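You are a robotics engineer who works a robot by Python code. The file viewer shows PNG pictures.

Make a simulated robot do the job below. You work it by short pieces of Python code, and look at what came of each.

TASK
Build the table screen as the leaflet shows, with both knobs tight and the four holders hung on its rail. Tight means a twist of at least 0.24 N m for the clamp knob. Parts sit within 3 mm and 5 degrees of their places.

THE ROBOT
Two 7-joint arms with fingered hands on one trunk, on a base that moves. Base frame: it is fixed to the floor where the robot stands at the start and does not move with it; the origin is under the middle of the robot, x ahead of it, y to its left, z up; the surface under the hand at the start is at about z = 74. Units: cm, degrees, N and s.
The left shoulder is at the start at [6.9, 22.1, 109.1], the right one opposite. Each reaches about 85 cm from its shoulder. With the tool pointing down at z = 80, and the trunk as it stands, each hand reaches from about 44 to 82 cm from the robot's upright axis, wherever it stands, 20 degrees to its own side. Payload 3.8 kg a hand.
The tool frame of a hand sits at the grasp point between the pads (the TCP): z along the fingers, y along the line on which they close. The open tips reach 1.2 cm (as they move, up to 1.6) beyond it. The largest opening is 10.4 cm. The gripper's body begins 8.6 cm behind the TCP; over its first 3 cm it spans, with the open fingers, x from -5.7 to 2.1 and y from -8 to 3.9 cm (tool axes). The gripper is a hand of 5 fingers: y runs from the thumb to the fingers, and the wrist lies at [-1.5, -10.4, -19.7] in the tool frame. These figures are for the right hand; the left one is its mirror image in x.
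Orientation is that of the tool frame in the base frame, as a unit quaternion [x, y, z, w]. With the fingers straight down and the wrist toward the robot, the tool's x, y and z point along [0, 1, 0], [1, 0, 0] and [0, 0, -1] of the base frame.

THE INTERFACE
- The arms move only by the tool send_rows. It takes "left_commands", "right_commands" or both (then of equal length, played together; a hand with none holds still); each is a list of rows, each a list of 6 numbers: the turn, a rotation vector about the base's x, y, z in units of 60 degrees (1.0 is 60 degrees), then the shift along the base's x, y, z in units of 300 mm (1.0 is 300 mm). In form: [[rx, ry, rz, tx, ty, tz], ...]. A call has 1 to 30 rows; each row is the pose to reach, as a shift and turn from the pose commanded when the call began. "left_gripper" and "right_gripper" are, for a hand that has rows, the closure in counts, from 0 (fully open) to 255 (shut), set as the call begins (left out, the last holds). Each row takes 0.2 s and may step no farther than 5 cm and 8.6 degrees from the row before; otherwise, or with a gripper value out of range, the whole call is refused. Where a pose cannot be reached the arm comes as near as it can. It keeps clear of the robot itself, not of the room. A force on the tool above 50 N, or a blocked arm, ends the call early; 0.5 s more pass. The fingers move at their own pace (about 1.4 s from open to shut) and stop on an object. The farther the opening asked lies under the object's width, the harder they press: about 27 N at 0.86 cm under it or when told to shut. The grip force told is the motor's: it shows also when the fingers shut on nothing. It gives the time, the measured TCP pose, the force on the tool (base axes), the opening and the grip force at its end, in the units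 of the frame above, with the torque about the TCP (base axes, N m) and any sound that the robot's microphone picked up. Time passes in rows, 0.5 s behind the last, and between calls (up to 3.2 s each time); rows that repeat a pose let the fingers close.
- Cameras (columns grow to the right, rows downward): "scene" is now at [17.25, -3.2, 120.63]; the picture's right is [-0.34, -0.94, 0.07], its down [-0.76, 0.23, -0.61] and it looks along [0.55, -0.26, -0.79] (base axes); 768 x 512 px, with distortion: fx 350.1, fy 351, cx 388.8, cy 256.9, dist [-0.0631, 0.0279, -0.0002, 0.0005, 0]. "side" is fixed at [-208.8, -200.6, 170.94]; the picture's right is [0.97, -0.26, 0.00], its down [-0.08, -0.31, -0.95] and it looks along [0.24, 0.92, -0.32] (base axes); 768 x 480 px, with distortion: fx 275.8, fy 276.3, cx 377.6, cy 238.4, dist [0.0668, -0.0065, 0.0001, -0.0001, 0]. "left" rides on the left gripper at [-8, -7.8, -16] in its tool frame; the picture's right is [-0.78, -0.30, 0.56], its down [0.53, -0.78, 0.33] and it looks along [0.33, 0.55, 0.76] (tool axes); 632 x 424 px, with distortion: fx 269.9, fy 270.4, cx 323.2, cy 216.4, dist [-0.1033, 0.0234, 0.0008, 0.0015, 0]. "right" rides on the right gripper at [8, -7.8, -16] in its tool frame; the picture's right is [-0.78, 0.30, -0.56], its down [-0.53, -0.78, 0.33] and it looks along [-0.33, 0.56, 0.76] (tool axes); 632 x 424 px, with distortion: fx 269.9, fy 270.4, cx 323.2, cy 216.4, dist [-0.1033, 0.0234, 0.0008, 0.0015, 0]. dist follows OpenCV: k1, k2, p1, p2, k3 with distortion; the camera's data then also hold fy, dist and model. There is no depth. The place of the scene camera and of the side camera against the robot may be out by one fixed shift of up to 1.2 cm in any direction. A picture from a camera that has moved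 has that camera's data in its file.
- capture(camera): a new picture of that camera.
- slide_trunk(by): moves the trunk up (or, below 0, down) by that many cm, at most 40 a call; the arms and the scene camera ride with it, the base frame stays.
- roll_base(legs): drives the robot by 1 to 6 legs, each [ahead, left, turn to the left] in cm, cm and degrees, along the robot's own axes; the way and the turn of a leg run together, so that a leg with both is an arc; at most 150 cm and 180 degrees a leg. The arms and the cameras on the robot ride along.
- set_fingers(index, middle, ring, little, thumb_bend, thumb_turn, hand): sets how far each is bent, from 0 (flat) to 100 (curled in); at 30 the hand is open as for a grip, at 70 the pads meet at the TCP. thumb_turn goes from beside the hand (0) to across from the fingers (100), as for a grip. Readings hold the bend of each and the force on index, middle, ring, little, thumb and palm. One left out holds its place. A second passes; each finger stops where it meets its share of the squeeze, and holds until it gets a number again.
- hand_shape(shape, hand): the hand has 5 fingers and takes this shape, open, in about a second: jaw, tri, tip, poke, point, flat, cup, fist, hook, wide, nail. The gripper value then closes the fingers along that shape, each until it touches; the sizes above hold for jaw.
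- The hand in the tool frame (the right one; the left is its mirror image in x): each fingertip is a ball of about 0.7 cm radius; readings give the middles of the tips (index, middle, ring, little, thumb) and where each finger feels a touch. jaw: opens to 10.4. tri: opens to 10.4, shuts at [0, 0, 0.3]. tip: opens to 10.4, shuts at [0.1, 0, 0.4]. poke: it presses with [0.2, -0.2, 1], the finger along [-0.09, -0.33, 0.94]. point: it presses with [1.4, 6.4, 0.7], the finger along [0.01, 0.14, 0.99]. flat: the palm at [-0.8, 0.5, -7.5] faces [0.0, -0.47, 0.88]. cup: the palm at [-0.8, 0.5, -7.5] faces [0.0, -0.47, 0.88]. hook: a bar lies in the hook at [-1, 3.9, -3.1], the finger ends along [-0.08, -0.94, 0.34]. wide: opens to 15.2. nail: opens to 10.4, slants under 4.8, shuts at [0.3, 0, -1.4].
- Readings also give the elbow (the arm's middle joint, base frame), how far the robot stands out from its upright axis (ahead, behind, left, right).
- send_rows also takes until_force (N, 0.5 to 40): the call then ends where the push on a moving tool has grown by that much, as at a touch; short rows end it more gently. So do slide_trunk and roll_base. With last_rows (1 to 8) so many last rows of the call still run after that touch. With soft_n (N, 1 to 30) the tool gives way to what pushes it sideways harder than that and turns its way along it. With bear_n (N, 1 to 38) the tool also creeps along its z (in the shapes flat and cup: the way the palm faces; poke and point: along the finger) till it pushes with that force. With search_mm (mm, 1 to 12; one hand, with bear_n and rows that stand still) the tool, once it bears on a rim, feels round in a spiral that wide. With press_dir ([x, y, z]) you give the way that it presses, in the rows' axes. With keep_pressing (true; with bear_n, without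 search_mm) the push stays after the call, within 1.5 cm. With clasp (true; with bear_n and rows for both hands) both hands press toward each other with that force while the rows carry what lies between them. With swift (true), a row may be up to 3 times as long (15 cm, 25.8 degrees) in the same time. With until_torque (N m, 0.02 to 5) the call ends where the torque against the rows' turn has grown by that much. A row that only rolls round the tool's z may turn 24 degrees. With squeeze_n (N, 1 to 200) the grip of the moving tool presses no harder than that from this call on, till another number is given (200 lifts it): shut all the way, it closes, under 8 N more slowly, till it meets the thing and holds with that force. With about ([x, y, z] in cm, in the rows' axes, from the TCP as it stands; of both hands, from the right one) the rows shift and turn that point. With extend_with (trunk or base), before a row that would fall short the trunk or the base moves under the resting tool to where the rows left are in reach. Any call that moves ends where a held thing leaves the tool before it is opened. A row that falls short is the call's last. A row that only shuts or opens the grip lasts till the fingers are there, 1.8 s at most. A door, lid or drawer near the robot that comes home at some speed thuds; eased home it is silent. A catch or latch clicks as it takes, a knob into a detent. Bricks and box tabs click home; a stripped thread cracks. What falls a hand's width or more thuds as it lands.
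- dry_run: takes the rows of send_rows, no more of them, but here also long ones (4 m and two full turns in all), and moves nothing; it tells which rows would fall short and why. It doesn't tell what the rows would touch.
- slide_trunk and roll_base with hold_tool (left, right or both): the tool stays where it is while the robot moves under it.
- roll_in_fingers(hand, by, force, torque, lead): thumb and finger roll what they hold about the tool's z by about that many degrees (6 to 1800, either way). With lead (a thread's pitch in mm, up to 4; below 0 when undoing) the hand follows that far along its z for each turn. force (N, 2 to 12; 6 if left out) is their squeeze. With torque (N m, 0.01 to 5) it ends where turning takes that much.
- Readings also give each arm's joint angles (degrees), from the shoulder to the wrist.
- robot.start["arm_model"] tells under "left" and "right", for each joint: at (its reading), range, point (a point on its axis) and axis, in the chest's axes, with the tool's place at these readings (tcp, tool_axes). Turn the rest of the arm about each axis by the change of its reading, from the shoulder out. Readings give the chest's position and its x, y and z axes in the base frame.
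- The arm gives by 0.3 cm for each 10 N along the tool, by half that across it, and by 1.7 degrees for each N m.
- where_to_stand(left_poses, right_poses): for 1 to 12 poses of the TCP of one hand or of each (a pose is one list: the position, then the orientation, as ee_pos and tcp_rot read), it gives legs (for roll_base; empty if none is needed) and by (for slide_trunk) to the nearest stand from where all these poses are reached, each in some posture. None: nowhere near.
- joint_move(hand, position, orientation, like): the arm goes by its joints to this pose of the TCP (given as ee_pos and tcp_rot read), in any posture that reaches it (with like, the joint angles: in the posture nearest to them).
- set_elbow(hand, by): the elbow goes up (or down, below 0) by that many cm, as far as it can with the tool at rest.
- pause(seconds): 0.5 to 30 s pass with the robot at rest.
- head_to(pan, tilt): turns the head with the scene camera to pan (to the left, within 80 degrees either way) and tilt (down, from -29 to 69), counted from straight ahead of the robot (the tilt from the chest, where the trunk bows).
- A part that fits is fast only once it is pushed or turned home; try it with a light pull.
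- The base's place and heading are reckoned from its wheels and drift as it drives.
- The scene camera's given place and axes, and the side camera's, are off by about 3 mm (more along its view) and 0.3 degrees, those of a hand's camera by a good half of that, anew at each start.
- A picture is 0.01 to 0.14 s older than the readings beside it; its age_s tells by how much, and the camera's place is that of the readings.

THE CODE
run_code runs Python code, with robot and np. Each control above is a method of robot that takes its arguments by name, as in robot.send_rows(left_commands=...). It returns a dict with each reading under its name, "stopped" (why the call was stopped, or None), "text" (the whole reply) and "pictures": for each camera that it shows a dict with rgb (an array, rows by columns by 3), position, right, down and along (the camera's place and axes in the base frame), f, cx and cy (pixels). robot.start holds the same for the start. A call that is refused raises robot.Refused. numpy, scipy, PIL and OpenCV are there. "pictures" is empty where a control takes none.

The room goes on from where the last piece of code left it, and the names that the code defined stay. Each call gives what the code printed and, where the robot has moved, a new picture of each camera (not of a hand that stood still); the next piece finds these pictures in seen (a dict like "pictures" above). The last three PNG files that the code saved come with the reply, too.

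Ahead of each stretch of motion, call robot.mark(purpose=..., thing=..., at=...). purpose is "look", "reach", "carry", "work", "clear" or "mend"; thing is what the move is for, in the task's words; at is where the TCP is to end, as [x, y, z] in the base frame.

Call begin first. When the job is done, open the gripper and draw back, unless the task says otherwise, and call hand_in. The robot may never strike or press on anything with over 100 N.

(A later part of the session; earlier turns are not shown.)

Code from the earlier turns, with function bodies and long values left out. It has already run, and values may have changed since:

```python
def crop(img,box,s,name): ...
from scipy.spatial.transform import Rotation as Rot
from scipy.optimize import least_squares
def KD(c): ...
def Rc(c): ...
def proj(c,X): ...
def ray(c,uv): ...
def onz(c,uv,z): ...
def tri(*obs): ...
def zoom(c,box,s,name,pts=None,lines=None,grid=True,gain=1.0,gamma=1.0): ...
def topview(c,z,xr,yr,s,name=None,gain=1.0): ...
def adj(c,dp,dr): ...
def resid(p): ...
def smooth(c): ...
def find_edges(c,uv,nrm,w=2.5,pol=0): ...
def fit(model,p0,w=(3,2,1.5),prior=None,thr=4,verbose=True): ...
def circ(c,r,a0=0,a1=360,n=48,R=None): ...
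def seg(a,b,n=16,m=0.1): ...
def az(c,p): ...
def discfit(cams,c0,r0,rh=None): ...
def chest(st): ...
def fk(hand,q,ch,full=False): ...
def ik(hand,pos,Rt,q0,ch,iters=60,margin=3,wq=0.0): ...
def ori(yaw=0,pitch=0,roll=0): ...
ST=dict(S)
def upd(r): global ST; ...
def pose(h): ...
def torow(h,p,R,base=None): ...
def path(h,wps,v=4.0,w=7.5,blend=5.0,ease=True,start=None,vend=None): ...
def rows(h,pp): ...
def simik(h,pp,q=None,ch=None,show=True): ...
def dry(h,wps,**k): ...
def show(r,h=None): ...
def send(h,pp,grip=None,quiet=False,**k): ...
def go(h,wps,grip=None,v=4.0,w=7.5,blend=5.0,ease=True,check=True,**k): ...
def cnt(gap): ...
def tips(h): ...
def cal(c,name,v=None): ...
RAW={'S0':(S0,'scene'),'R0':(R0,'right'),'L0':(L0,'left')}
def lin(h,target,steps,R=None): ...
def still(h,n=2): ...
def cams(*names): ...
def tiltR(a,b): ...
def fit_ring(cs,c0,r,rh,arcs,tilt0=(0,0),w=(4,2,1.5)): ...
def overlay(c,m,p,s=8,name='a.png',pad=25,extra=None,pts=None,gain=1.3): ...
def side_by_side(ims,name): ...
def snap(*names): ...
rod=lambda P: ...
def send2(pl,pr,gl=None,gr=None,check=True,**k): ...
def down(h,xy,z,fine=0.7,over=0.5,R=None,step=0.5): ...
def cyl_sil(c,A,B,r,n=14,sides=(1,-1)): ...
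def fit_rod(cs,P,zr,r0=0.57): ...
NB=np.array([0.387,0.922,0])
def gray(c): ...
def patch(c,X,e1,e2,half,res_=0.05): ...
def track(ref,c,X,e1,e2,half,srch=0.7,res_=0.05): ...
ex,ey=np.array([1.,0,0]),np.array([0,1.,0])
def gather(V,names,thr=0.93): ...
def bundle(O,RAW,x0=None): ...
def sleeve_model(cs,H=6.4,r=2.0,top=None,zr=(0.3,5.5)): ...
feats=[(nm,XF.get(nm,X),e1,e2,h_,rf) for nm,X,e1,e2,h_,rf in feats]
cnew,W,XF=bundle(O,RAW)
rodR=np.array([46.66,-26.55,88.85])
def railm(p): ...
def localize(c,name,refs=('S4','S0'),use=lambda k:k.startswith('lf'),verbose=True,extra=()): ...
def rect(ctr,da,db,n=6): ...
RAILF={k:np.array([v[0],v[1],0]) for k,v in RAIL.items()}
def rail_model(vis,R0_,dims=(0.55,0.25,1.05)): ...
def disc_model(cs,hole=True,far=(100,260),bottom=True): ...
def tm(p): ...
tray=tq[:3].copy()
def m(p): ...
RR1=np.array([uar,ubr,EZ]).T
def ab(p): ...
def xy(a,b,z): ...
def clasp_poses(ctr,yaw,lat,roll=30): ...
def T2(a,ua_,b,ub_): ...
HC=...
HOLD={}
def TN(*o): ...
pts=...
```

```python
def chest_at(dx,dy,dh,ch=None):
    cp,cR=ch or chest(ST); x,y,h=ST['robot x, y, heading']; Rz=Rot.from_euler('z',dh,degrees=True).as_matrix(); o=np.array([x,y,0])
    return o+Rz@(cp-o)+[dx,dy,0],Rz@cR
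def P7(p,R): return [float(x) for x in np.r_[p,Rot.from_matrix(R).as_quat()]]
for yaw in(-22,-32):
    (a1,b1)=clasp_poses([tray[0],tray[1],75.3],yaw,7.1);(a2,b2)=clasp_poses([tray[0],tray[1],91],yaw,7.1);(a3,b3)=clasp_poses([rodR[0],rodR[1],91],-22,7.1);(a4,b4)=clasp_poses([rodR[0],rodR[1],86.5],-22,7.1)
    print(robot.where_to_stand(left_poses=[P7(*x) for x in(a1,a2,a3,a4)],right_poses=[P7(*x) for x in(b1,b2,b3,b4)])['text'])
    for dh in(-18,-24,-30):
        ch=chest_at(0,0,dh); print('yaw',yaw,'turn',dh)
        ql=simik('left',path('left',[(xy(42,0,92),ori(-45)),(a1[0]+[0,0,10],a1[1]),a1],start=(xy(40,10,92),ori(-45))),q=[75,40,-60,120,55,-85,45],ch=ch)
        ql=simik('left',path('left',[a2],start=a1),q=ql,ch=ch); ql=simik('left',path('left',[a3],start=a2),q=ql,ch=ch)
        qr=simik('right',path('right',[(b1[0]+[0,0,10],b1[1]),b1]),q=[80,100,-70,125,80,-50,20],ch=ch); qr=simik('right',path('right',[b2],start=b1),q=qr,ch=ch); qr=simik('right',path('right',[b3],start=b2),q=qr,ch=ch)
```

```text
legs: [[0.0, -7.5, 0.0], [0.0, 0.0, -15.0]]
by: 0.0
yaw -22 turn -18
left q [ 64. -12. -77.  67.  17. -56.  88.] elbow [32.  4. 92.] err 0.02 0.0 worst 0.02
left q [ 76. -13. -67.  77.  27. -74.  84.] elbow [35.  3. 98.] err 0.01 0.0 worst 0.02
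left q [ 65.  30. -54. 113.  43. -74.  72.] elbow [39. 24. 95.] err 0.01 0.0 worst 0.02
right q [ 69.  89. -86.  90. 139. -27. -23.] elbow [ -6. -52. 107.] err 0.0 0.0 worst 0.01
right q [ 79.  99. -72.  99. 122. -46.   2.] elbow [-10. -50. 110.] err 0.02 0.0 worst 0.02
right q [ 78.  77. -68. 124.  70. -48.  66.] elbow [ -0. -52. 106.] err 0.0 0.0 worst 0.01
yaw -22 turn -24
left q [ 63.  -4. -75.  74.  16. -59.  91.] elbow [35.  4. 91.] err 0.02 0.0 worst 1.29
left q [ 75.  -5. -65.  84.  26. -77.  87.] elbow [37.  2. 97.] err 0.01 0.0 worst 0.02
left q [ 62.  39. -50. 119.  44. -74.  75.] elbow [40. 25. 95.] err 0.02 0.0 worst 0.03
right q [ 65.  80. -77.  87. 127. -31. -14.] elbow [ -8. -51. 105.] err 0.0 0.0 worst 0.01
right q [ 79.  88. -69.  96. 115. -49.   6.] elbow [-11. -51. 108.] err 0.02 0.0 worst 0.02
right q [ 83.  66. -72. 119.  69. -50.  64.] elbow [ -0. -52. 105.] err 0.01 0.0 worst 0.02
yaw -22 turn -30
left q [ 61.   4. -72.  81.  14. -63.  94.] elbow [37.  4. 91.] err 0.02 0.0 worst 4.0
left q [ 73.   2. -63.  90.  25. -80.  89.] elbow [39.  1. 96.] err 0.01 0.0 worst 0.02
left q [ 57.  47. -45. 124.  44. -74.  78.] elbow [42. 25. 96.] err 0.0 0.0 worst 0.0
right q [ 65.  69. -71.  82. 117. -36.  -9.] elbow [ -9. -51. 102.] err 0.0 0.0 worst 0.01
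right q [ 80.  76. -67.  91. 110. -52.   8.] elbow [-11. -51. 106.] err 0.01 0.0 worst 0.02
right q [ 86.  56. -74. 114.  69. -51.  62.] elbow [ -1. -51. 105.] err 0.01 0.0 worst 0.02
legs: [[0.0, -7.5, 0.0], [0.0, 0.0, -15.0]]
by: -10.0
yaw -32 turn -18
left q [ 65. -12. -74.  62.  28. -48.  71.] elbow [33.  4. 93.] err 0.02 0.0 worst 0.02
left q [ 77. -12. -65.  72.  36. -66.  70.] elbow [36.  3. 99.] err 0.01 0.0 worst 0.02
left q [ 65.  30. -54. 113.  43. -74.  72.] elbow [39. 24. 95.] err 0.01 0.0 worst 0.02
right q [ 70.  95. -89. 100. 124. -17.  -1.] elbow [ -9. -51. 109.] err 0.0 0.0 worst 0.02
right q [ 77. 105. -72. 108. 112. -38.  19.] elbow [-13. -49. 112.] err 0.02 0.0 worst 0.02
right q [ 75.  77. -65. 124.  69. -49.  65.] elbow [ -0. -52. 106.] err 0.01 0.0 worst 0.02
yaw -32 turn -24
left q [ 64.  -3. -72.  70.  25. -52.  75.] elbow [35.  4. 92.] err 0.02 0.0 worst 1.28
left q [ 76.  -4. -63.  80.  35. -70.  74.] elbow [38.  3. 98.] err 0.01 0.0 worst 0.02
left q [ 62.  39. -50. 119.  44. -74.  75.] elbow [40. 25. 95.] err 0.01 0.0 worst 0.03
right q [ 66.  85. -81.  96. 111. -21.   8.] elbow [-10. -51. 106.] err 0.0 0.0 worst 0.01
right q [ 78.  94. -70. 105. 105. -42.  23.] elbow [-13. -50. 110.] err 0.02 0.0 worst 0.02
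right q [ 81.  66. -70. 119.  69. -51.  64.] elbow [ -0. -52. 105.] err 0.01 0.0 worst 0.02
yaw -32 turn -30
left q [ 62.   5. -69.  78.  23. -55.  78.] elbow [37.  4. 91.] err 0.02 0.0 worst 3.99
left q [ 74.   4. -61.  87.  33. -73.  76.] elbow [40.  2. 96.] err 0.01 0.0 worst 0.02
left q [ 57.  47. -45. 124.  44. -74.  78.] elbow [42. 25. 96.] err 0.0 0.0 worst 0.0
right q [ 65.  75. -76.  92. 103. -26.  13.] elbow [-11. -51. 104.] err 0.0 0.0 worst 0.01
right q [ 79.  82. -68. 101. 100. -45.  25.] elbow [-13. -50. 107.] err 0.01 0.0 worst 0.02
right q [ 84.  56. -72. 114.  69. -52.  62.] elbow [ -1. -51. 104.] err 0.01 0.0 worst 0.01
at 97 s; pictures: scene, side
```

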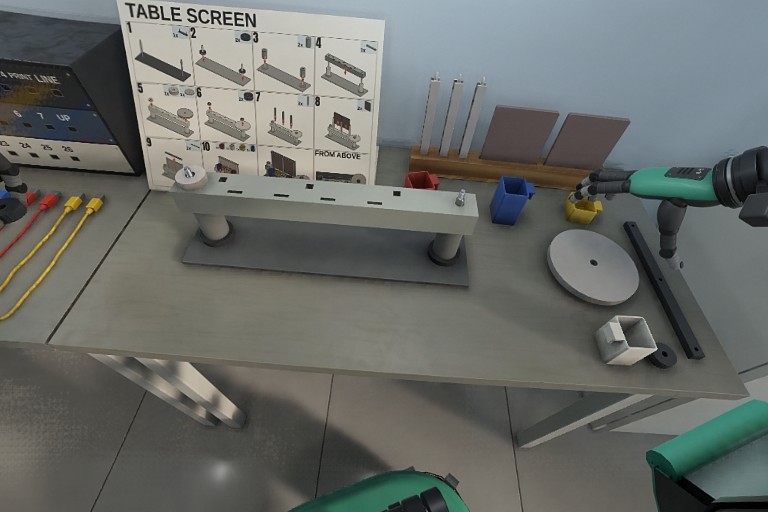

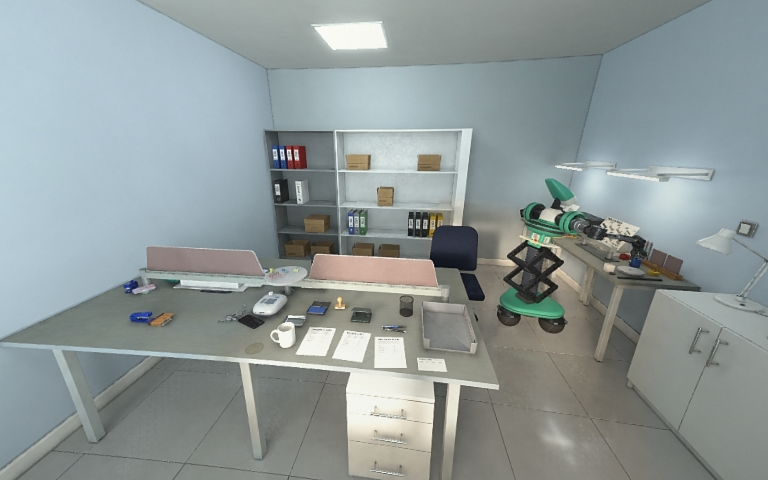

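```python
robot.mark(purpose='mend',thing='left knob set down to free the hand for the tray',at=[float(v) for v in xy(41.5,27,75.6)])
kd=xy(41.5,27,75.6); p0,R0_=pose('left')
r=go('left',[(xy(42,35,83),None),(kd+[0,0,4],None),(kd+[0,0,0.9],None)],v=3.2,blend=3)
r=send('left',down('left',pose('left')[0],75.65,fine=0.6),until_force=2.5)
r=send('left',still('left',1),grip=cnt(7.0)); knobL2=pose('left')[0].copy()
```

```text
t 99.9 stopped: None
  left [48.8   8.9  76.41] z [ 0.  0. -1.] y [ 0.92 -0.39  0.  ] F [0.2, 0.6, 0.1] M [-0.02, 0.01, 0.0] gap 2.52 grip 9.3 ff [8.2, 0.1, 0.1, 0.0, 8.2, 0.1]
   q [55.8, 48.6, -63.6, 120.1, 34.9, -67.4, 44.4] tips [[0.04, 1.96, 0.38], [0.76, -0.14, -5.78], [2.49, -0.39, -6.63], [3.79, -0.47, -7.13], [-0.04, -2.34, 0.26]]
   left_touch : [[0.02, 1.48, 0.43], None, None, None, [-0.02, -1.81, 0.27]]
   left joints allow a turn about the tool's z of : [210.0, -120.0]
t 102.6 stopped: stopped in row 9 (left hand): the force on the tool changed by as much as was asked; the commanded pose now lies on the row's line, as far along as the tool got
  left [48.84  8.88 75.45] z [ 0. -0. -1.] y [ 0.92 -0.38  0.  ] F [0.1, -0.7, 1.5] M [-0.01, -0.01, -0.02] gap 2.67 grip 9.1 ff [9.0, 0.0, 0.0, 0.0, 9.0, 0.0]
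   q [55.0, 48.4, -63.9, 119.2, 33.9, -66.2, 44.4] tips [[0.06, 2.0, 0.43], [0.76, -0.14, -5.78], [2.49, -0.39, -6.63], [3.79, -0.47, -7.13], [0.0, -2.29, 0.35]]
   left_touch : [[0.08, 1.46, 0.4], None, None, None, [0.0, -1.79, 0.27]]
   left joints allow a turn about the tool's z of : [210.0, -120.0]
   stopped in row 9 (left hand) : the force on the tool changed by as much as was asked; the commanded pose now lies on the row's line, as far along as the tool got
t 104.3 stopped: None
  left [48.8   8.82 75.42] z [ 0.  0. -1.] y [ 0.92 -0.38  0.  ] F [-0.7, 0.4, -0.4] M [0.02, -0.02, -0.02] gap 6.94 grip 0.1 ff [0.0, 0.1, 0.1, 0.0, 0.1, 0.0]
   q [54.9, 48.5, -63.9, 119.4, 33.8, -66.2, 44.5] tips [[0.02, 4.21, 0.42], [0.8, -0.37, -4.82], [2.53, -0.71, -5.73], [3.74, -0.69, -6.23], [0.01, -4.28, 0.26]]
   left_mean force : [0.07, -0.06, 0.39]
   right_mean force : [-0.19, -0.07, 0.04]
   left joints allow a turn about the tool's z of : [210.0, -120.0]
at 104 s; pictures: scene, left, side
```

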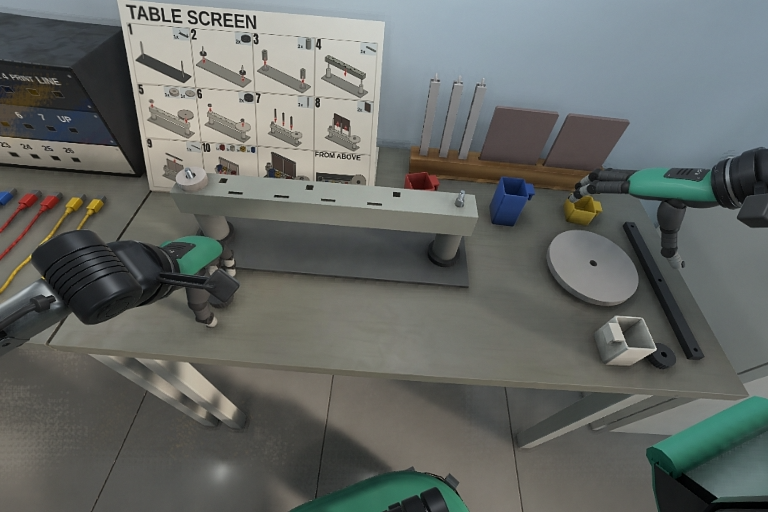

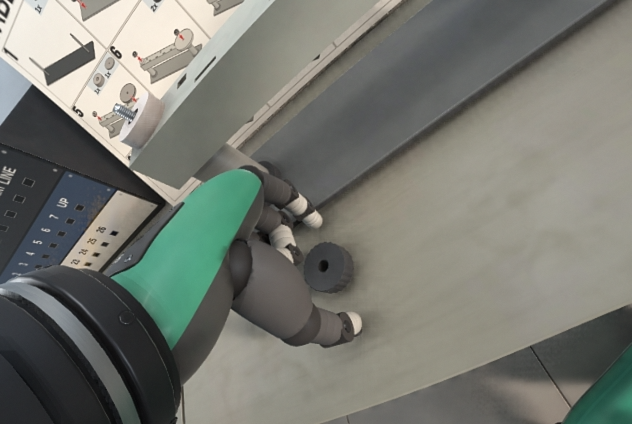

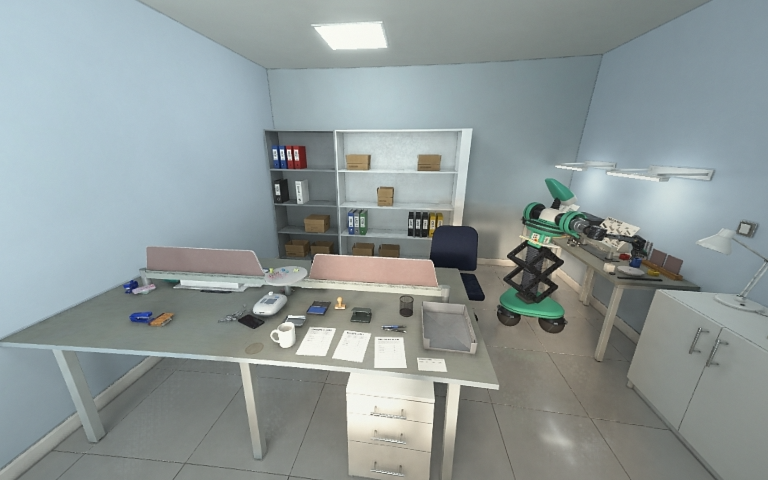

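```python
RAW['L15']=(seen['left'],'left'); W['L15']=cal(*RAW['L15'])
robot.mark(purpose='reach',thing='round tray, with both hands',at=[float(v) for v in xy(53.1,-24,75.3)])
r=go('left',[(pose('left')[0]+[0,0,6],None),(xy(40,20,92),ori(-10))],v=3.5)
show(robot.hand_shape(shape='tip',hand='right'),'right')
r=robot.roll_base(legs=[[0,0,-22.5]],hold_tool='right'); show(r); print(ST['robot x, y, heading'],ST['chest position'])
r=robot.head_to(pan=0,tilt=41.4); upd(r); print(r['stopped'])
```

```text
t 106.3 stopped: None
  left [44.59  3.05 92.09] z [-0.  0. -1.] y [ 0.98 -0.18 -0.  ] F [-0.6, 0.7, -0.1] M [-0.02, -0.03, 0.0] gap 6.94 grip 0.0 ff [0.0, 0.1, 0.0, 0.0, 0.0, 0.0]
   q [72.3, 32.6, -57.8, 129.4, 42.0, -103.8, 63.7] tips [[0.02, 4.21, 0.42], [0.85, -0.44, -4.72], [2.46, -0.74, -5.56], [3.52, -0.82, -6.21], [0.01, -4.28, 0.26]]
   left joints allow a turn about the tool's z of : [230.0, -130.0]
t 107.2 stopped: None
  right [ 36.72 -49.63  83.77] z [-0.   -0.01 -1.  ] y [ 0.94  0.34 -0.  ] F [-0.9, -0.2, -0.1] M [-0.01, 0.0, -0.04] gap 9.77 grip 0.1 ff [0.0, 0.0, 0.1, 0.1, 0.1, 0.0]
   q [97.7, 118.7, -96.9, 114.2, 107.1, -46.9, -33.8] tips [[0.06, 5.79, 0.25], [-0.83, -0.27, -4.38], [-2.49, -0.73, -5.13], [-3.65, -0.89, -5.65], [-0.02, -5.97, 0.09]]
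t 111.0 stopped: None
  left [ 42.49 -13.77  92.03] z [-0.  0. -1.] y [ 0.85 -0.53 -0.  ] F [0.9, -0.3, -0.7] M [0.0, -0.03, -0.02] gap 6.94 grip 0.0 ff [0.0, 0.0, 0.0, 0.0, 0.0, 0.0]
   q [72.3, 32.5, -57.7, 129.3, 42.0, -103.8, 63.6] tips [[0.02, 4.21, 0.42], [0.85, -0.44, -4.72], [2.46, -0.74, -5.56], [3.52, -0.82, -6.21], [0.01, -4.28, 0.26]]
  right [ 37.07 -49.28  83.72] z [-0.01 -0.01 -1.  ] y [ 0.94  0.35 -0.01] F [0.2, -0.5, 0.0] M [0.0, -0.02, 0.02] gap 9.68 grip 0.0 ff [0.1, 0.1, 0.0, 0.1, 0.1, 0.0]
   q [94.6, 79.1, -90.8, 102.5, 101.6, -48.3, -25.3] tips [[0.02, 5.74, 0.33], [-0.92, -0.41, -4.69], [-2.5, -0.72, -5.48], [-3.65, -0.72, -6.11], [0.02, -6.04, 0.24]]
[-0.09, 0.17, -22.2] [2.85, -1.22, 109.89]
None
at 113 s; pictures: scene, right, left, side
```

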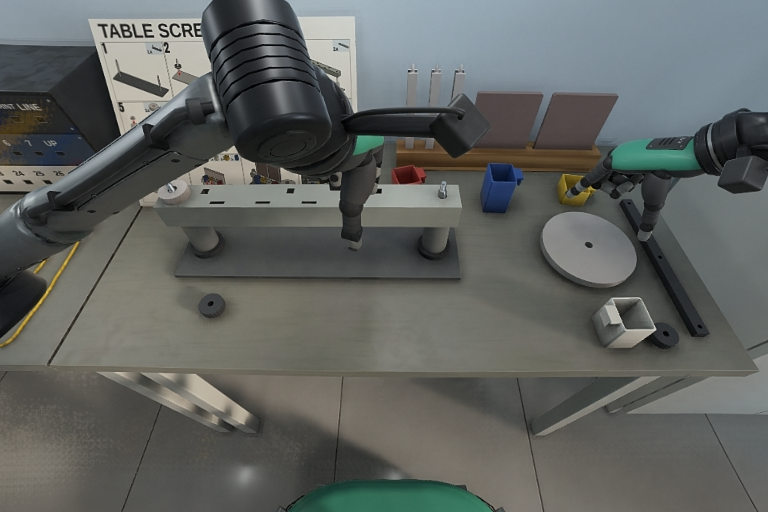

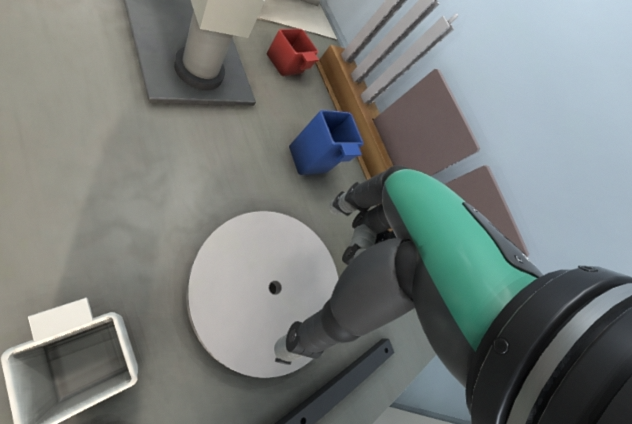

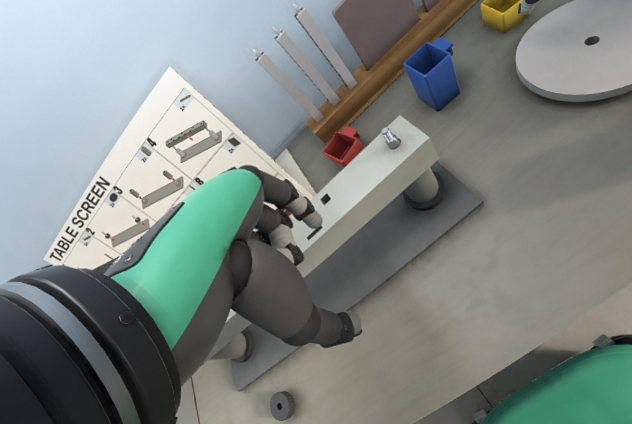

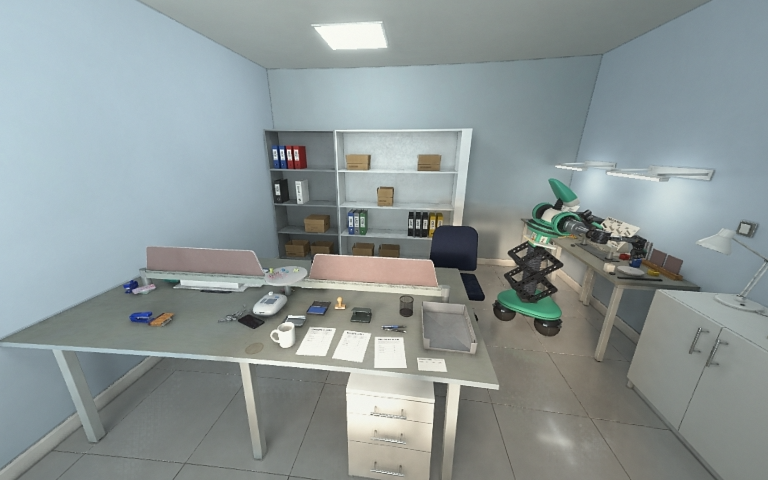

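```python
ODO=np.zeros(3)  # reported frame -> my map frame: rotate about z by ODO[2], shift by ODO[:2]
def odoR(o=None): return Rot.from_euler('z',(ODO if o is None else o)[2],degrees=True).as_matrix()
def odo_cam(c,o=None):
    o=ODO if o is None else o; c2=adj(c,np.zeros(3),[0,0,o[2]]); c2['position']=odoR(o)@c['position']+np.r_[o[:2],0]; return c2
_cal=cal
# rail as seated
m=rail_model([(W['L12'],['sq1','sl1',('front',8,21),('bottom',8,21)]),(W['S12'],['sq1','sq2','sq3','sl1','sl2','sl3','sl4',('bottom',-20,20),('back',-17,17)]),(W['R13'],['sl1','sl2',('front',0,21)]),(W['R12'],[('front',-21,-17),('bottom',-21,-15)])],RR1,(0.51,0.23,1.03))
q=fit(m,[53.85,-9.06,86.47,0,0,0],prior=lambda q:[q[3]*10,q[4]*10]); railC=q[:3].copy(); railR=Rot.from_euler('z',q[5],degrees=True).as_matrix()@RR1
RL={k:railC+railR@v for k,v in RAILF.items()}; print(RL['railL'],RL['railR'])
feats=[f for f in feats if f[0].startswith('lf') or f[0] in('tray','bar0','bar1')]
feats+=[('r_'+k,RL[k],ex,ey,1.2,'S14') for k in('sq1','sq2','sq3','sl1','sl2','sl3','sl4')]
l,c,s=cams('left','right','scene')
def obs_of(cc,srch=1.3,use=lambda k:True,thr=0.9):
    X=[];U=[];N=[]
    for nm,X0,e1,e2,half,rf in feats:
        if not use(nm): continue
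        X0=XF.get(nm,X0); t=track(W[rf],cc,X0,e1,e2,half,srch)
        if t and t[1]>thr: X.append(X0);U.append(t[0]);N.append(nm)
    return np.array(X),np.array(U),N
def solve_odo(hands,o0):
    Ob=[(cc,)+obs_of(odo_cam(cc,o0)) for cc in hands]; print([o[3] if len(o[3])<8 else len(o[3]) for o in Ob])
    f=lambda o:np.concatenate([(proj(odo_cam(cc,o),X)-U).ravel()/max(1,len(X)/4)**.5 for cc,X,U,_ in Ob if len(X)])
    s_=least_squares(f,o0,loss='soft_l1',f_scale=0.5); print('odo',s_.x,[np.median(np.linalg.norm(proj(odo_cam(cc,s_.x),X)-U,axis=1)).round(2) for cc,X,U,_ in Ob if len(X)]); return s_.x
o=solve_odo([l,c],ODO)
def free_loc(cc,sig=(0.4,0.3),use=lambda k:True):
    X,U,N=obs_of(cc,use=use); f=lambda x:np.r_[((proj(adj(cc,x[:3],x[3:]),X)-U)/0.2).ravel(),x[:3]/sig[0],x[3:]/sig[1]]
    x=least_squares(f,np.zeros(6),loss='soft_l1').x; c2=adj(cc,x[:3],x[3:]); print('free_loc',len(X),x,np.median(np.linalg.norm(proj(c2,X)-U,axis=1)).round(2)); return c2,x
s2,xs=free_loc(odo_cam(s,o))
for cc in(odo_cam(c,o),odo_cam(l,o),s2):
    fit(lambda p:[(cc,circ([p[0],p[1],76.36],0.63,n=20)),(cc,circ([p[0],p[1],76.36],7.5,0,180,60))],tray[:2])
```

```text
fit [53.79 -9.07 86.5   0.08 -0.03  0.27] n 348 med 0.24
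[61.01  8.55 86.5 ] [ 46.57 -26.69  86.5 ]
[25, ['tray', 'bar0']]
odo [-0.15 -0.09 -0.05] [np.float64(0.16), np.float64(0.16)]
free_loc 26 [ 0.14  0.13 -0.03 -0.04 -0.05 -0.07] 0.07
fit [ 36.64 -49.89] n 78 med 0.09
fit [ 36.53 -49.96] n 63 med 0.11
fit [ 36.61 -49.87] n 77 med 0.02
at 113 s; pictures: none, as the robot has not moved
```

```python
ODO=o.copy(); SC=xs.copy()
def cal(c,name,v=None):
    c2=odo_cam(_cal(c,name,v))
    return adj(c2,SC[:3],SC[3:]) if name=='scene' else c2
def pose(h): return odoR()@np.array(ST[h+'_ee_pos'],float)+np.r_[ODO[:2],0],odoR()@Rot.from_quat(ST[h+'_tcp_rot']).as_matrix()
def chest(st): return odoR()@np.array(st['chest position'],float)+np.r_[ODO[:2],0],odoR()@np.array(st['chest axes'],float).T
def torow(h,p,R,base=None):
    p0,R0_=base or pose(h); B=odoR().T
    return [float(x) for x in np.r_[B@np.degrees(Rot.from_matrix(R@R0_.T).as_rotvec())/60,B@(np.array(p)-p0)/30]]
YT=-22.5
(aL,aR)=clasp_poses([tray[0],tray[1],78.0],YT,8.5)
pl=path('left',[(xy(47.5,-15,93),ori(-28,0,-18)),(aL[0]+[0,0,9],aL[1]),aL],v=3.2,blend=4)
pr=path('right',[(aR[0]+[0,0,6],aR[1]),aR],v=1.6,w=5.5,blend=3)
print(len(pl),len(pr)); r=send2(pl,pr,gl=cnt(7.0),gr=cnt(7.0))
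for h in('left','right'): T=tips(h)[[0,4]]; print(h,T,np.hypot(*(T[:,:2]-tray[:2]).T))
```

```text
14 15
t 118.2 stopped: None
  left [ 39.93 -41.96  78.22] z [-0.19 -0.46 -0.87] y [ 0.92 -0.38 -0.  ] F [-0.6, 0.0, -0.7] M [0.0, 0.03, 0.01] gap 6.94 grip 0.0 ff [0.1, 0.0, 0.1, 0.1, 0.0, 0.0]
   q [67.3, -1.8, -76.2, 78.3, 21.1, -60.8, 90.6] tips [[0.02, 4.21, 0.42], [0.85, -0.44, -4.72], [2.46, -0.74, -5.56], [3.52, -0.82, -6.21], [0.01, -4.28, 0.26]]
  right [ 33.45 -57.77  78.01] z [ 0.19  0.46 -0.87] y [ 0.92 -0.38  0.  ] F [0.5, -0.7, -0.5] M [-0.04, 0.04, 0.0] gap 6.99 grip 0.0 ff [0.1, 0.0, 0.0, 0.0, 0.0, 0.1]
   q [83.3, 85.4, -94.4, 88.8, 131.1, -31.7, -15.1] tips [[0.0, 4.23, 0.36], [-0.92, -0.41, -4.69], [-2.5, -0.72, -5.48], [-3.65, -0.72, -6.11], [0.04, -4.26, 0.36]]
   left joints allow a turn about the tool's z of : [50.0, -60.0]
   right joints allow a turn about the tool's z of : [0.0, -80.0]
  err L [0.05 0.06 0.22] R [ 0.07 -0.05  0.01]
left [[ 43.75 -43.75  77.84]
 [ 35.93 -40.43  78.  ]] [9.39 9.47]
right [[ 37.43 -59.22  77.7 ]
 [ 29.59 -55.96  77.72]] [9.37 9.3 ]
at 118 s; pictures: scene, right, left, side
```

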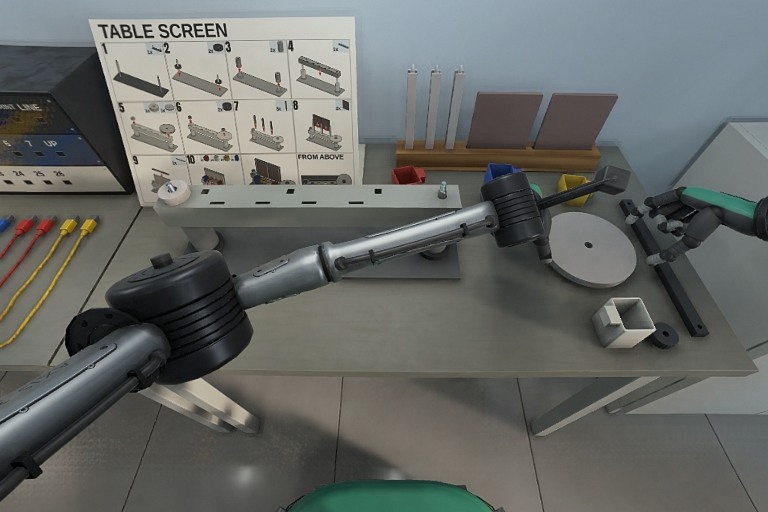

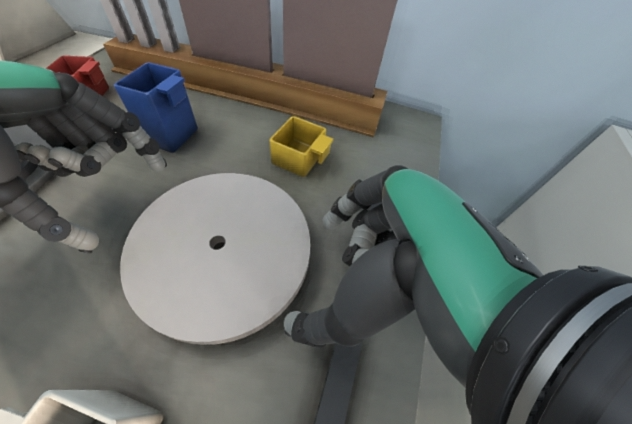

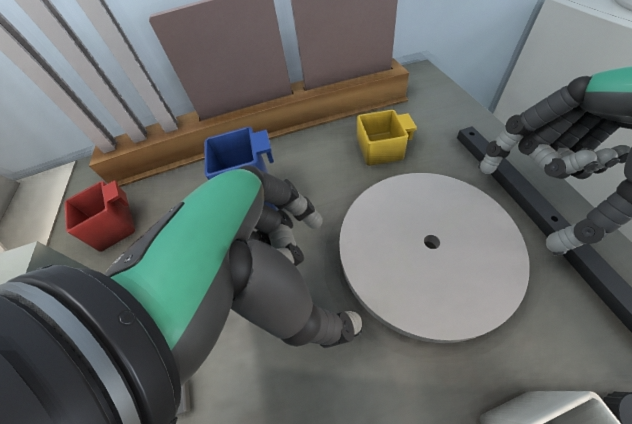

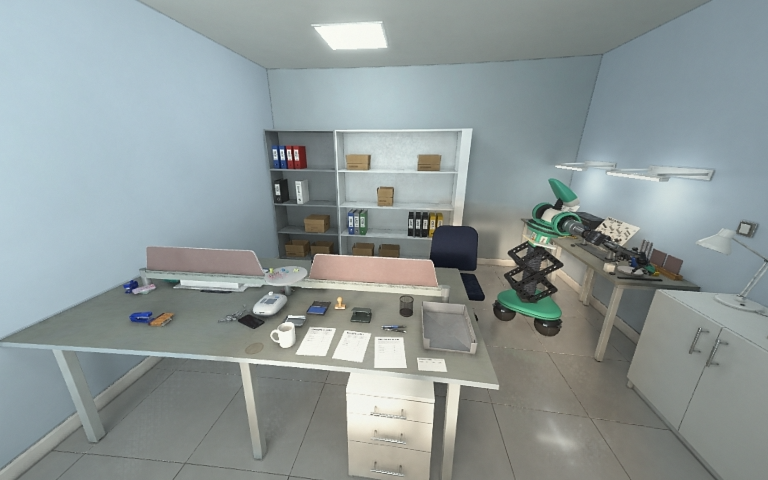

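```python
RAW['L16']=(seen['left'],'left');RAW['R16']=(seen['right'],'right'); W['L16'],W['R16']=cams('left','right')
q=fit(lambda p:[(cc,circ(p[:3],0.63,n=20)) for cc in(W['L16'],W['R16'])]+[(cc,circ(p[:3],7.5,-100,60,60)) for cc in(W['L16'],W['R16'])],tray)
PP={}
for i,h in enumerate(('left','right')):
    a=clasp_poses([q[0],q[1],75.9],YT,8.3)[i]; b=clasp_poses([q[0],q[1],75.33],YT,8.0)[i]; e=clasp_poses([q[0],q[1],75.33],YT,7.5)[i]
    PP[h]=path(h,[(a[0],None),(b[0],None),(e[0],None)],v=0.7,blend=0.3)
r=send2(PP['left'],PP['right'],check=False)
for h in('left','right'): T=tips(h)[[0,4]]; print(h,T,np.hypot(*(T[:,:2]-q[:2]).T))
```

```text
fit [ 36.41 -50.09  76.5 ] n 153 med 0.43
t 120.0 stopped: None
  left [ 39.22 -43.4   75.22] z [-0.19 -0.46 -0.87] y [ 0.92 -0.39 -0.  ] F [0.1, 0.4, 0.5] M [0.03, 0.01, -0.01] gap 6.94 grip 0.0 ff [0.0, 0.1, 0.0, 0.0, 0.5, 0.0]
   q [74.1, -4.3, -88.2, 72.1, 25.1, -54.1, 100.4] tips [[0.02, 4.21, 0.42], [0.85, -0.44, -4.72], [2.46, -0.74, -5.56], [3.52, -0.82, -6.21], [0.01, -4.28, 0.26]]
  right [ 33.49 -56.99  75.37] z [ 0.19  0.46 -0.87] y [ 0.92 -0.38  0.  ] F [-0.1, -0.6, -0.2] M [0.02, 0.0, 0.02] gap 6.99 grip 0.3 ff [0.0, 0.1, 0.0, 0.1, 0.1, 0.0]
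   q [80.7, 83.7, -95.7, 88.2, 134.2, -28.3, -18.6] tips [[0.0, 4.23, 0.36], [-0.92, -0.41, -4.69], [-2.5, -0.72, -5.48], [-3.65, -0.72, -6.11], [0.04, -4.26, 0.36]]
   left_touch : [None, None, None, None, [-0.06, -4.33, 0.7]]
   left joints allow a turn about the tool's z of : [100.0, -50.0]
   right joints allow a turn about the tool's z of : [0.0, -80.0]
  err L [-0.06 -0.24 -0.11] R [-0.05  0.02  0.04]
left [[ 43.03 -45.2   74.84]
 [ 35.22 -41.86  75.  ]] [8.23 8.31]
right [[ 37.47 -58.44  75.06]
 [ 29.63 -55.18  75.08]] [8.42 8.48]
at 120 s; pictures: scene, right, left, side
```

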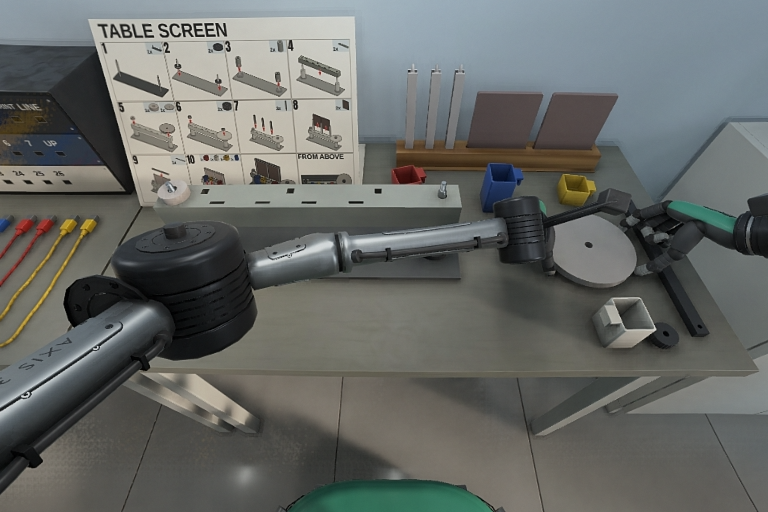

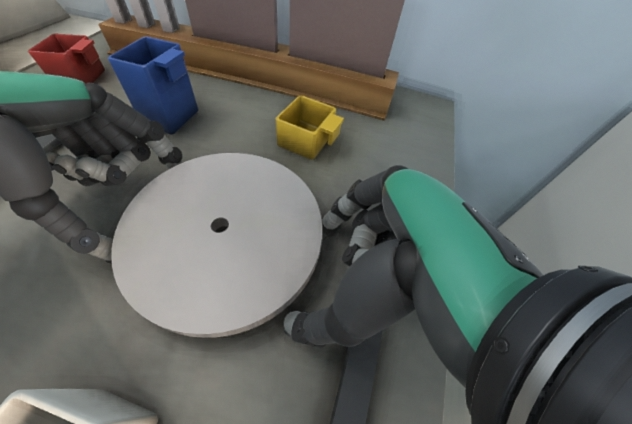

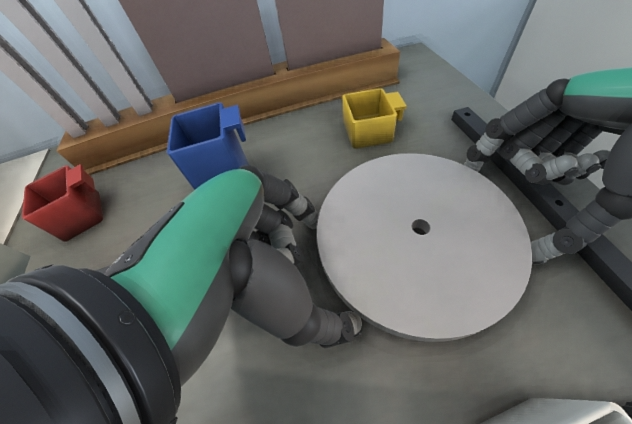

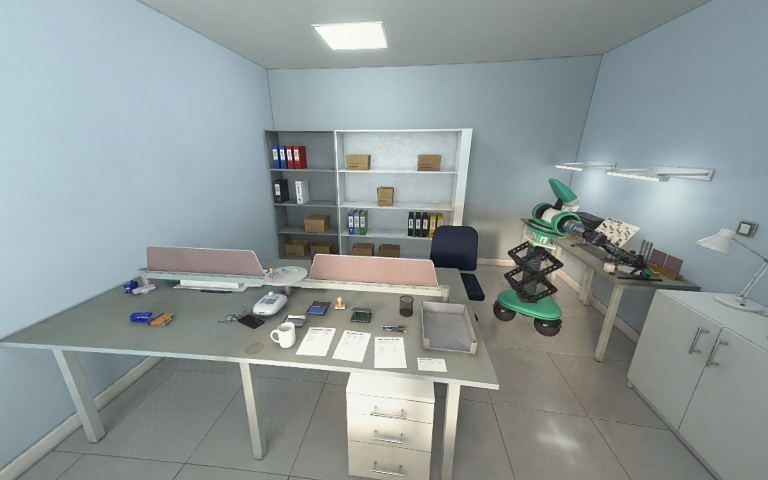

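```python
robot.mark(purpose='carry',thing='round tray onto the right rod',at=[float(v) for v in rodR*[1,1,0]-7*NB+[0,0,86.7]])
mid=lambda:[float(v) for v in (pose('left')[0]-pose('right')[0])/2]
r=robot.send_rows(left_commands=[[0]*6]*7,right_commands=[[0]*6]*7,bear_n=6,clasp=True,about=mid()); show(r)
for h in('left','right'): T=tips(h)[[0,4]]; print(h,T,np.hypot(*(T[:,:2]-tray[:2]).T))
```

```text
t 121.9 stopped: None
  left [ 38.85 -44.29  75.35] z [-0.19 -0.46 -0.87] y [ 0.92 -0.38 -0.  ] F [0.2, 1.9, 0.2] M [-0.01, 0.08, -0.01] gap 5.64 grip 5.2 ff [1.8, 0.0, 0.0, 0.1, 2.5, 0.1]
   q [74.0, -6.4, -87.9, 69.5, 25.2, -53.9, 100.0] tips [[-0.06, 3.23, 0.37], [0.78, -0.39, -4.99], [2.45, -0.7, -5.82], [3.62, -0.77, -6.42], [0.15, -3.71, 0.26]]
  right [ 33.88 -56.02  75.61] z [ 0.19  0.46 -0.87] y [ 0.92 -0.38  0.  ] F [-1.9, -2.5, -1.8] M [-0.04, -0.01, 0.04] gap 7.03 grip 0.1 ff [0.7, 0.0, 0.0, 0.1, 2.4, 0.0]
   q [80.9, 83.7, -95.8, 89.9, 131.6, -27.2, -15.8] tips [[0.0, 4.23, 0.36], [-0.92, -0.41, -4.69], [-2.5, -0.72, -5.48], [-3.65, -0.72, -6.11], [-0.07, -4.45, 0.26]]
   left_mean force : [0.55, 1.92, 0.35]
   left_touch : [[-0.66, 3.5, -1.12], None, None, None, [0.11, -3.87, 0.3]]
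   right_mean force : [-0.7, -1.71, -0.48]
   right_touch : [[0.28, 4.28, 0.07], None, None, None, [0.28, -4.1, 0.54]]
   left joints allow a turn about the tool's z of : [100.0, -40.0]
   right joints allow a turn about the tool's z of : [0.0, -80.0]
left [[ 41.74 -45.75  75.05]
 [ 35.42 -42.87  75.06]] [6.57 7.11]
right [[ 37.86 -57.47  75.3 ]
 [ 29.79 -54.26  75.35]] [7.7  8.12]
at 122 s; pictures: scene, right, left, side
```

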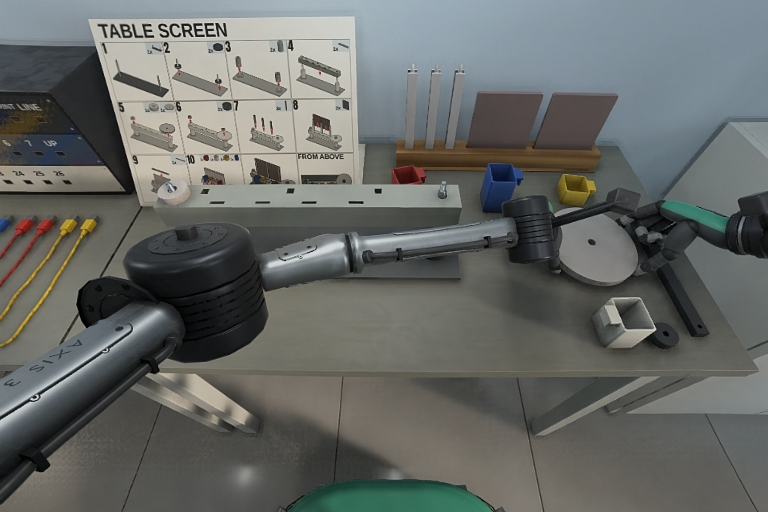

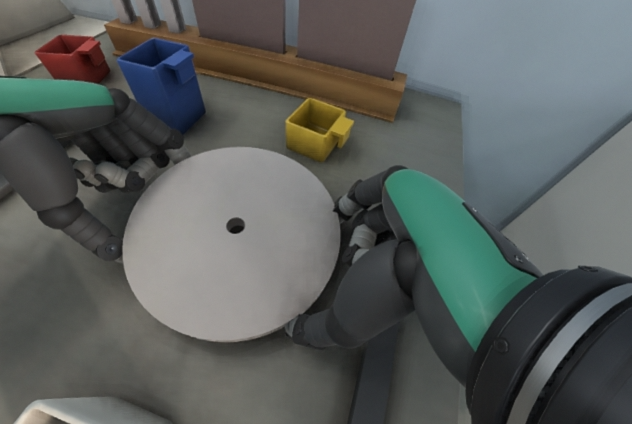

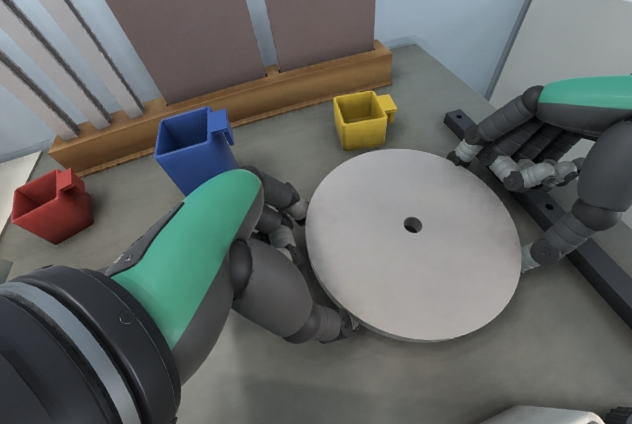

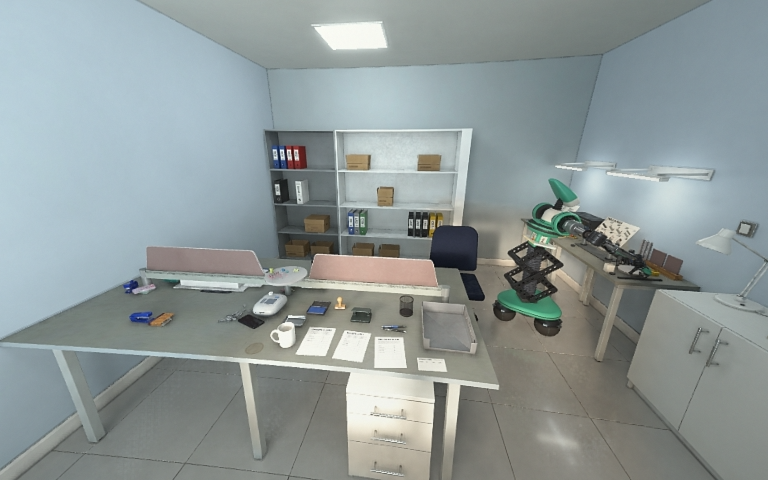

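```python
print(r['text'])
l,c,s=snap('left','right','scene')
def tray_fit(cs,p0,w=(8,5,3,1.5)):
    def m(p):
        R=tiltR(p[3],p[4]); L=[]
        for cc in cs:
            a=az(cc,p); L+=[(cc,circ(p[:3],0.63,n=20,R=R)),(cc,circ(p[:3],7.5,a+110,a+250,40,R)),(cc,circ(p[:3]-1.2*R[:,2],7.5,a-35,a+35,20,R))]
        return L
    return fit(m,p0,w=w),m
X,e=tri((l,np.array((413,224.5))),(c,np.array((235.5,225.5)))); print(X,e)
tq,m=tray_fit([l,c,s],list(X)+[3,0])
overlay(l,m,tq,4,'a.png',pad=45,pts=np.r_[tips('left')[[0,4]],tips('right')[[0,4]]]);overlay(c,m,tq,4,'b.png',pad=45,pts=np.r_[tips('left')[[0,4]],tips('right')[[0,4]]])
Rt=tiltR(tq[3],tq[4])
for h in('left','right'):
    Q=(tips(h)[[0,4]]-tq[:3])@Rt; print(h,'radius',np.hypot(Q[:,0],Q[:,1]),'z below top',Q[:,2])
```

```text
time_s: 121.9
left_ee_pos: [39.04, -44.16, 75.35]
left_tcp_rot: [0.803, 0.537, -0.216, 0.143]
left_wrist_force: [0.2, 1.9, 0.2]
left_mean force: [0.55, 1.92, 0.35]
left_moment: [-0.01, 0.08, -0.01]
left_finger_gap: 5.64
left_gripper_force: 5.2
left_shape: tip
left_bend: [50.0, 95.0, 97.0, 98.0, 45.0, 100.0]
left_finger forces: [1.8, 0.0, 0.0, 0.1, 2.5, 0.1]
left_fingertips: [[-0.06, 3.23, 0.37], [0.78, -0.39, -4.99], [2.45, -0.7, -5.82], [3.62, -0.77, -6.42], [0.15, -3.71, 0.26]]
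left_touch: [[-0.66, 3.5, -1.12], -, -, -, [0.11, -3.87, 0.3]]
left_joint angles: [74.0, -6.4, -87.9, 69.5, 25.2, -53.9, 100.0]
left_elbow: [35.71, 2.9, 95.67]
right_ee_pos: [34.08, -55.9, 75.61]
right_tcp_rot: [0.803, 0.538, 0.214, -0.143]
right_wrist_force: [-1.9, -2.5, -1.8]
right_mean force: [-0.7, -1.71, -0.48]
right_moment: [-0.04, -0.01, 0.04]
right_finger_gap: 7.03
right_gripper_force: 0.1
right_shape: tip
right_bend: [42.0, 93.0, 95.0, 96.0, 43.0, 100.0]
right_finger forces: [0.7, 0.0, 0.0, 0.1, 2.4, 0.0]
right_fingertips: [[0.0, 4.23, 0.36], [-0.92, -0.41, -4.69], [-2.5, -0.72, -5.48], [-3.65, -0.72, -6.11], [-0.07, -4.45, 0.26]]
right_touch: [[0.28, 4.28, 0.07], -, -, -, [0.28, -4.1, 0.54]]
right_joint angles: [80.9, 83.7, -95.8, 89.9, 131.6, -27.2, -15.8]
right_elbow: [-7.49, -51.57, 106.45]
left joints allow a turn about the tool's z of: [100.0, -40.0]
right joints allow a turn about the tool's z of: [0.0, -80.0]
trunk travel left (down, up): [-17.5, 28.1]
robot x, y, heading: [-0.09, 0.17, -22.2]
stands out: [58.2, 36.6, 33.2, 56.4]
chest position: [2.84, -1.23, 109.89]
chest axes: [[0.908, -0.3646, -0.2061], [0.3727, 0.928, 0.0002], [0.1912, -0.077, 0.9785]]
head pan, tilt: [-0.1, 41.4]
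[ 36.44 -50.43  76.98] [array([-0.1, -0.3]), array([-0.1,  0.2])]
fit [ 36.57 -50.41  76.88   2.36  -3.5 ] n 225 med 0.37
left radius [6.81 7.57] z below top [-2.33 -2.06]
right radius [7.23 7.89] z below top [-1.36 -0.96]
at 122 s; pictures: a.png, b.png
```

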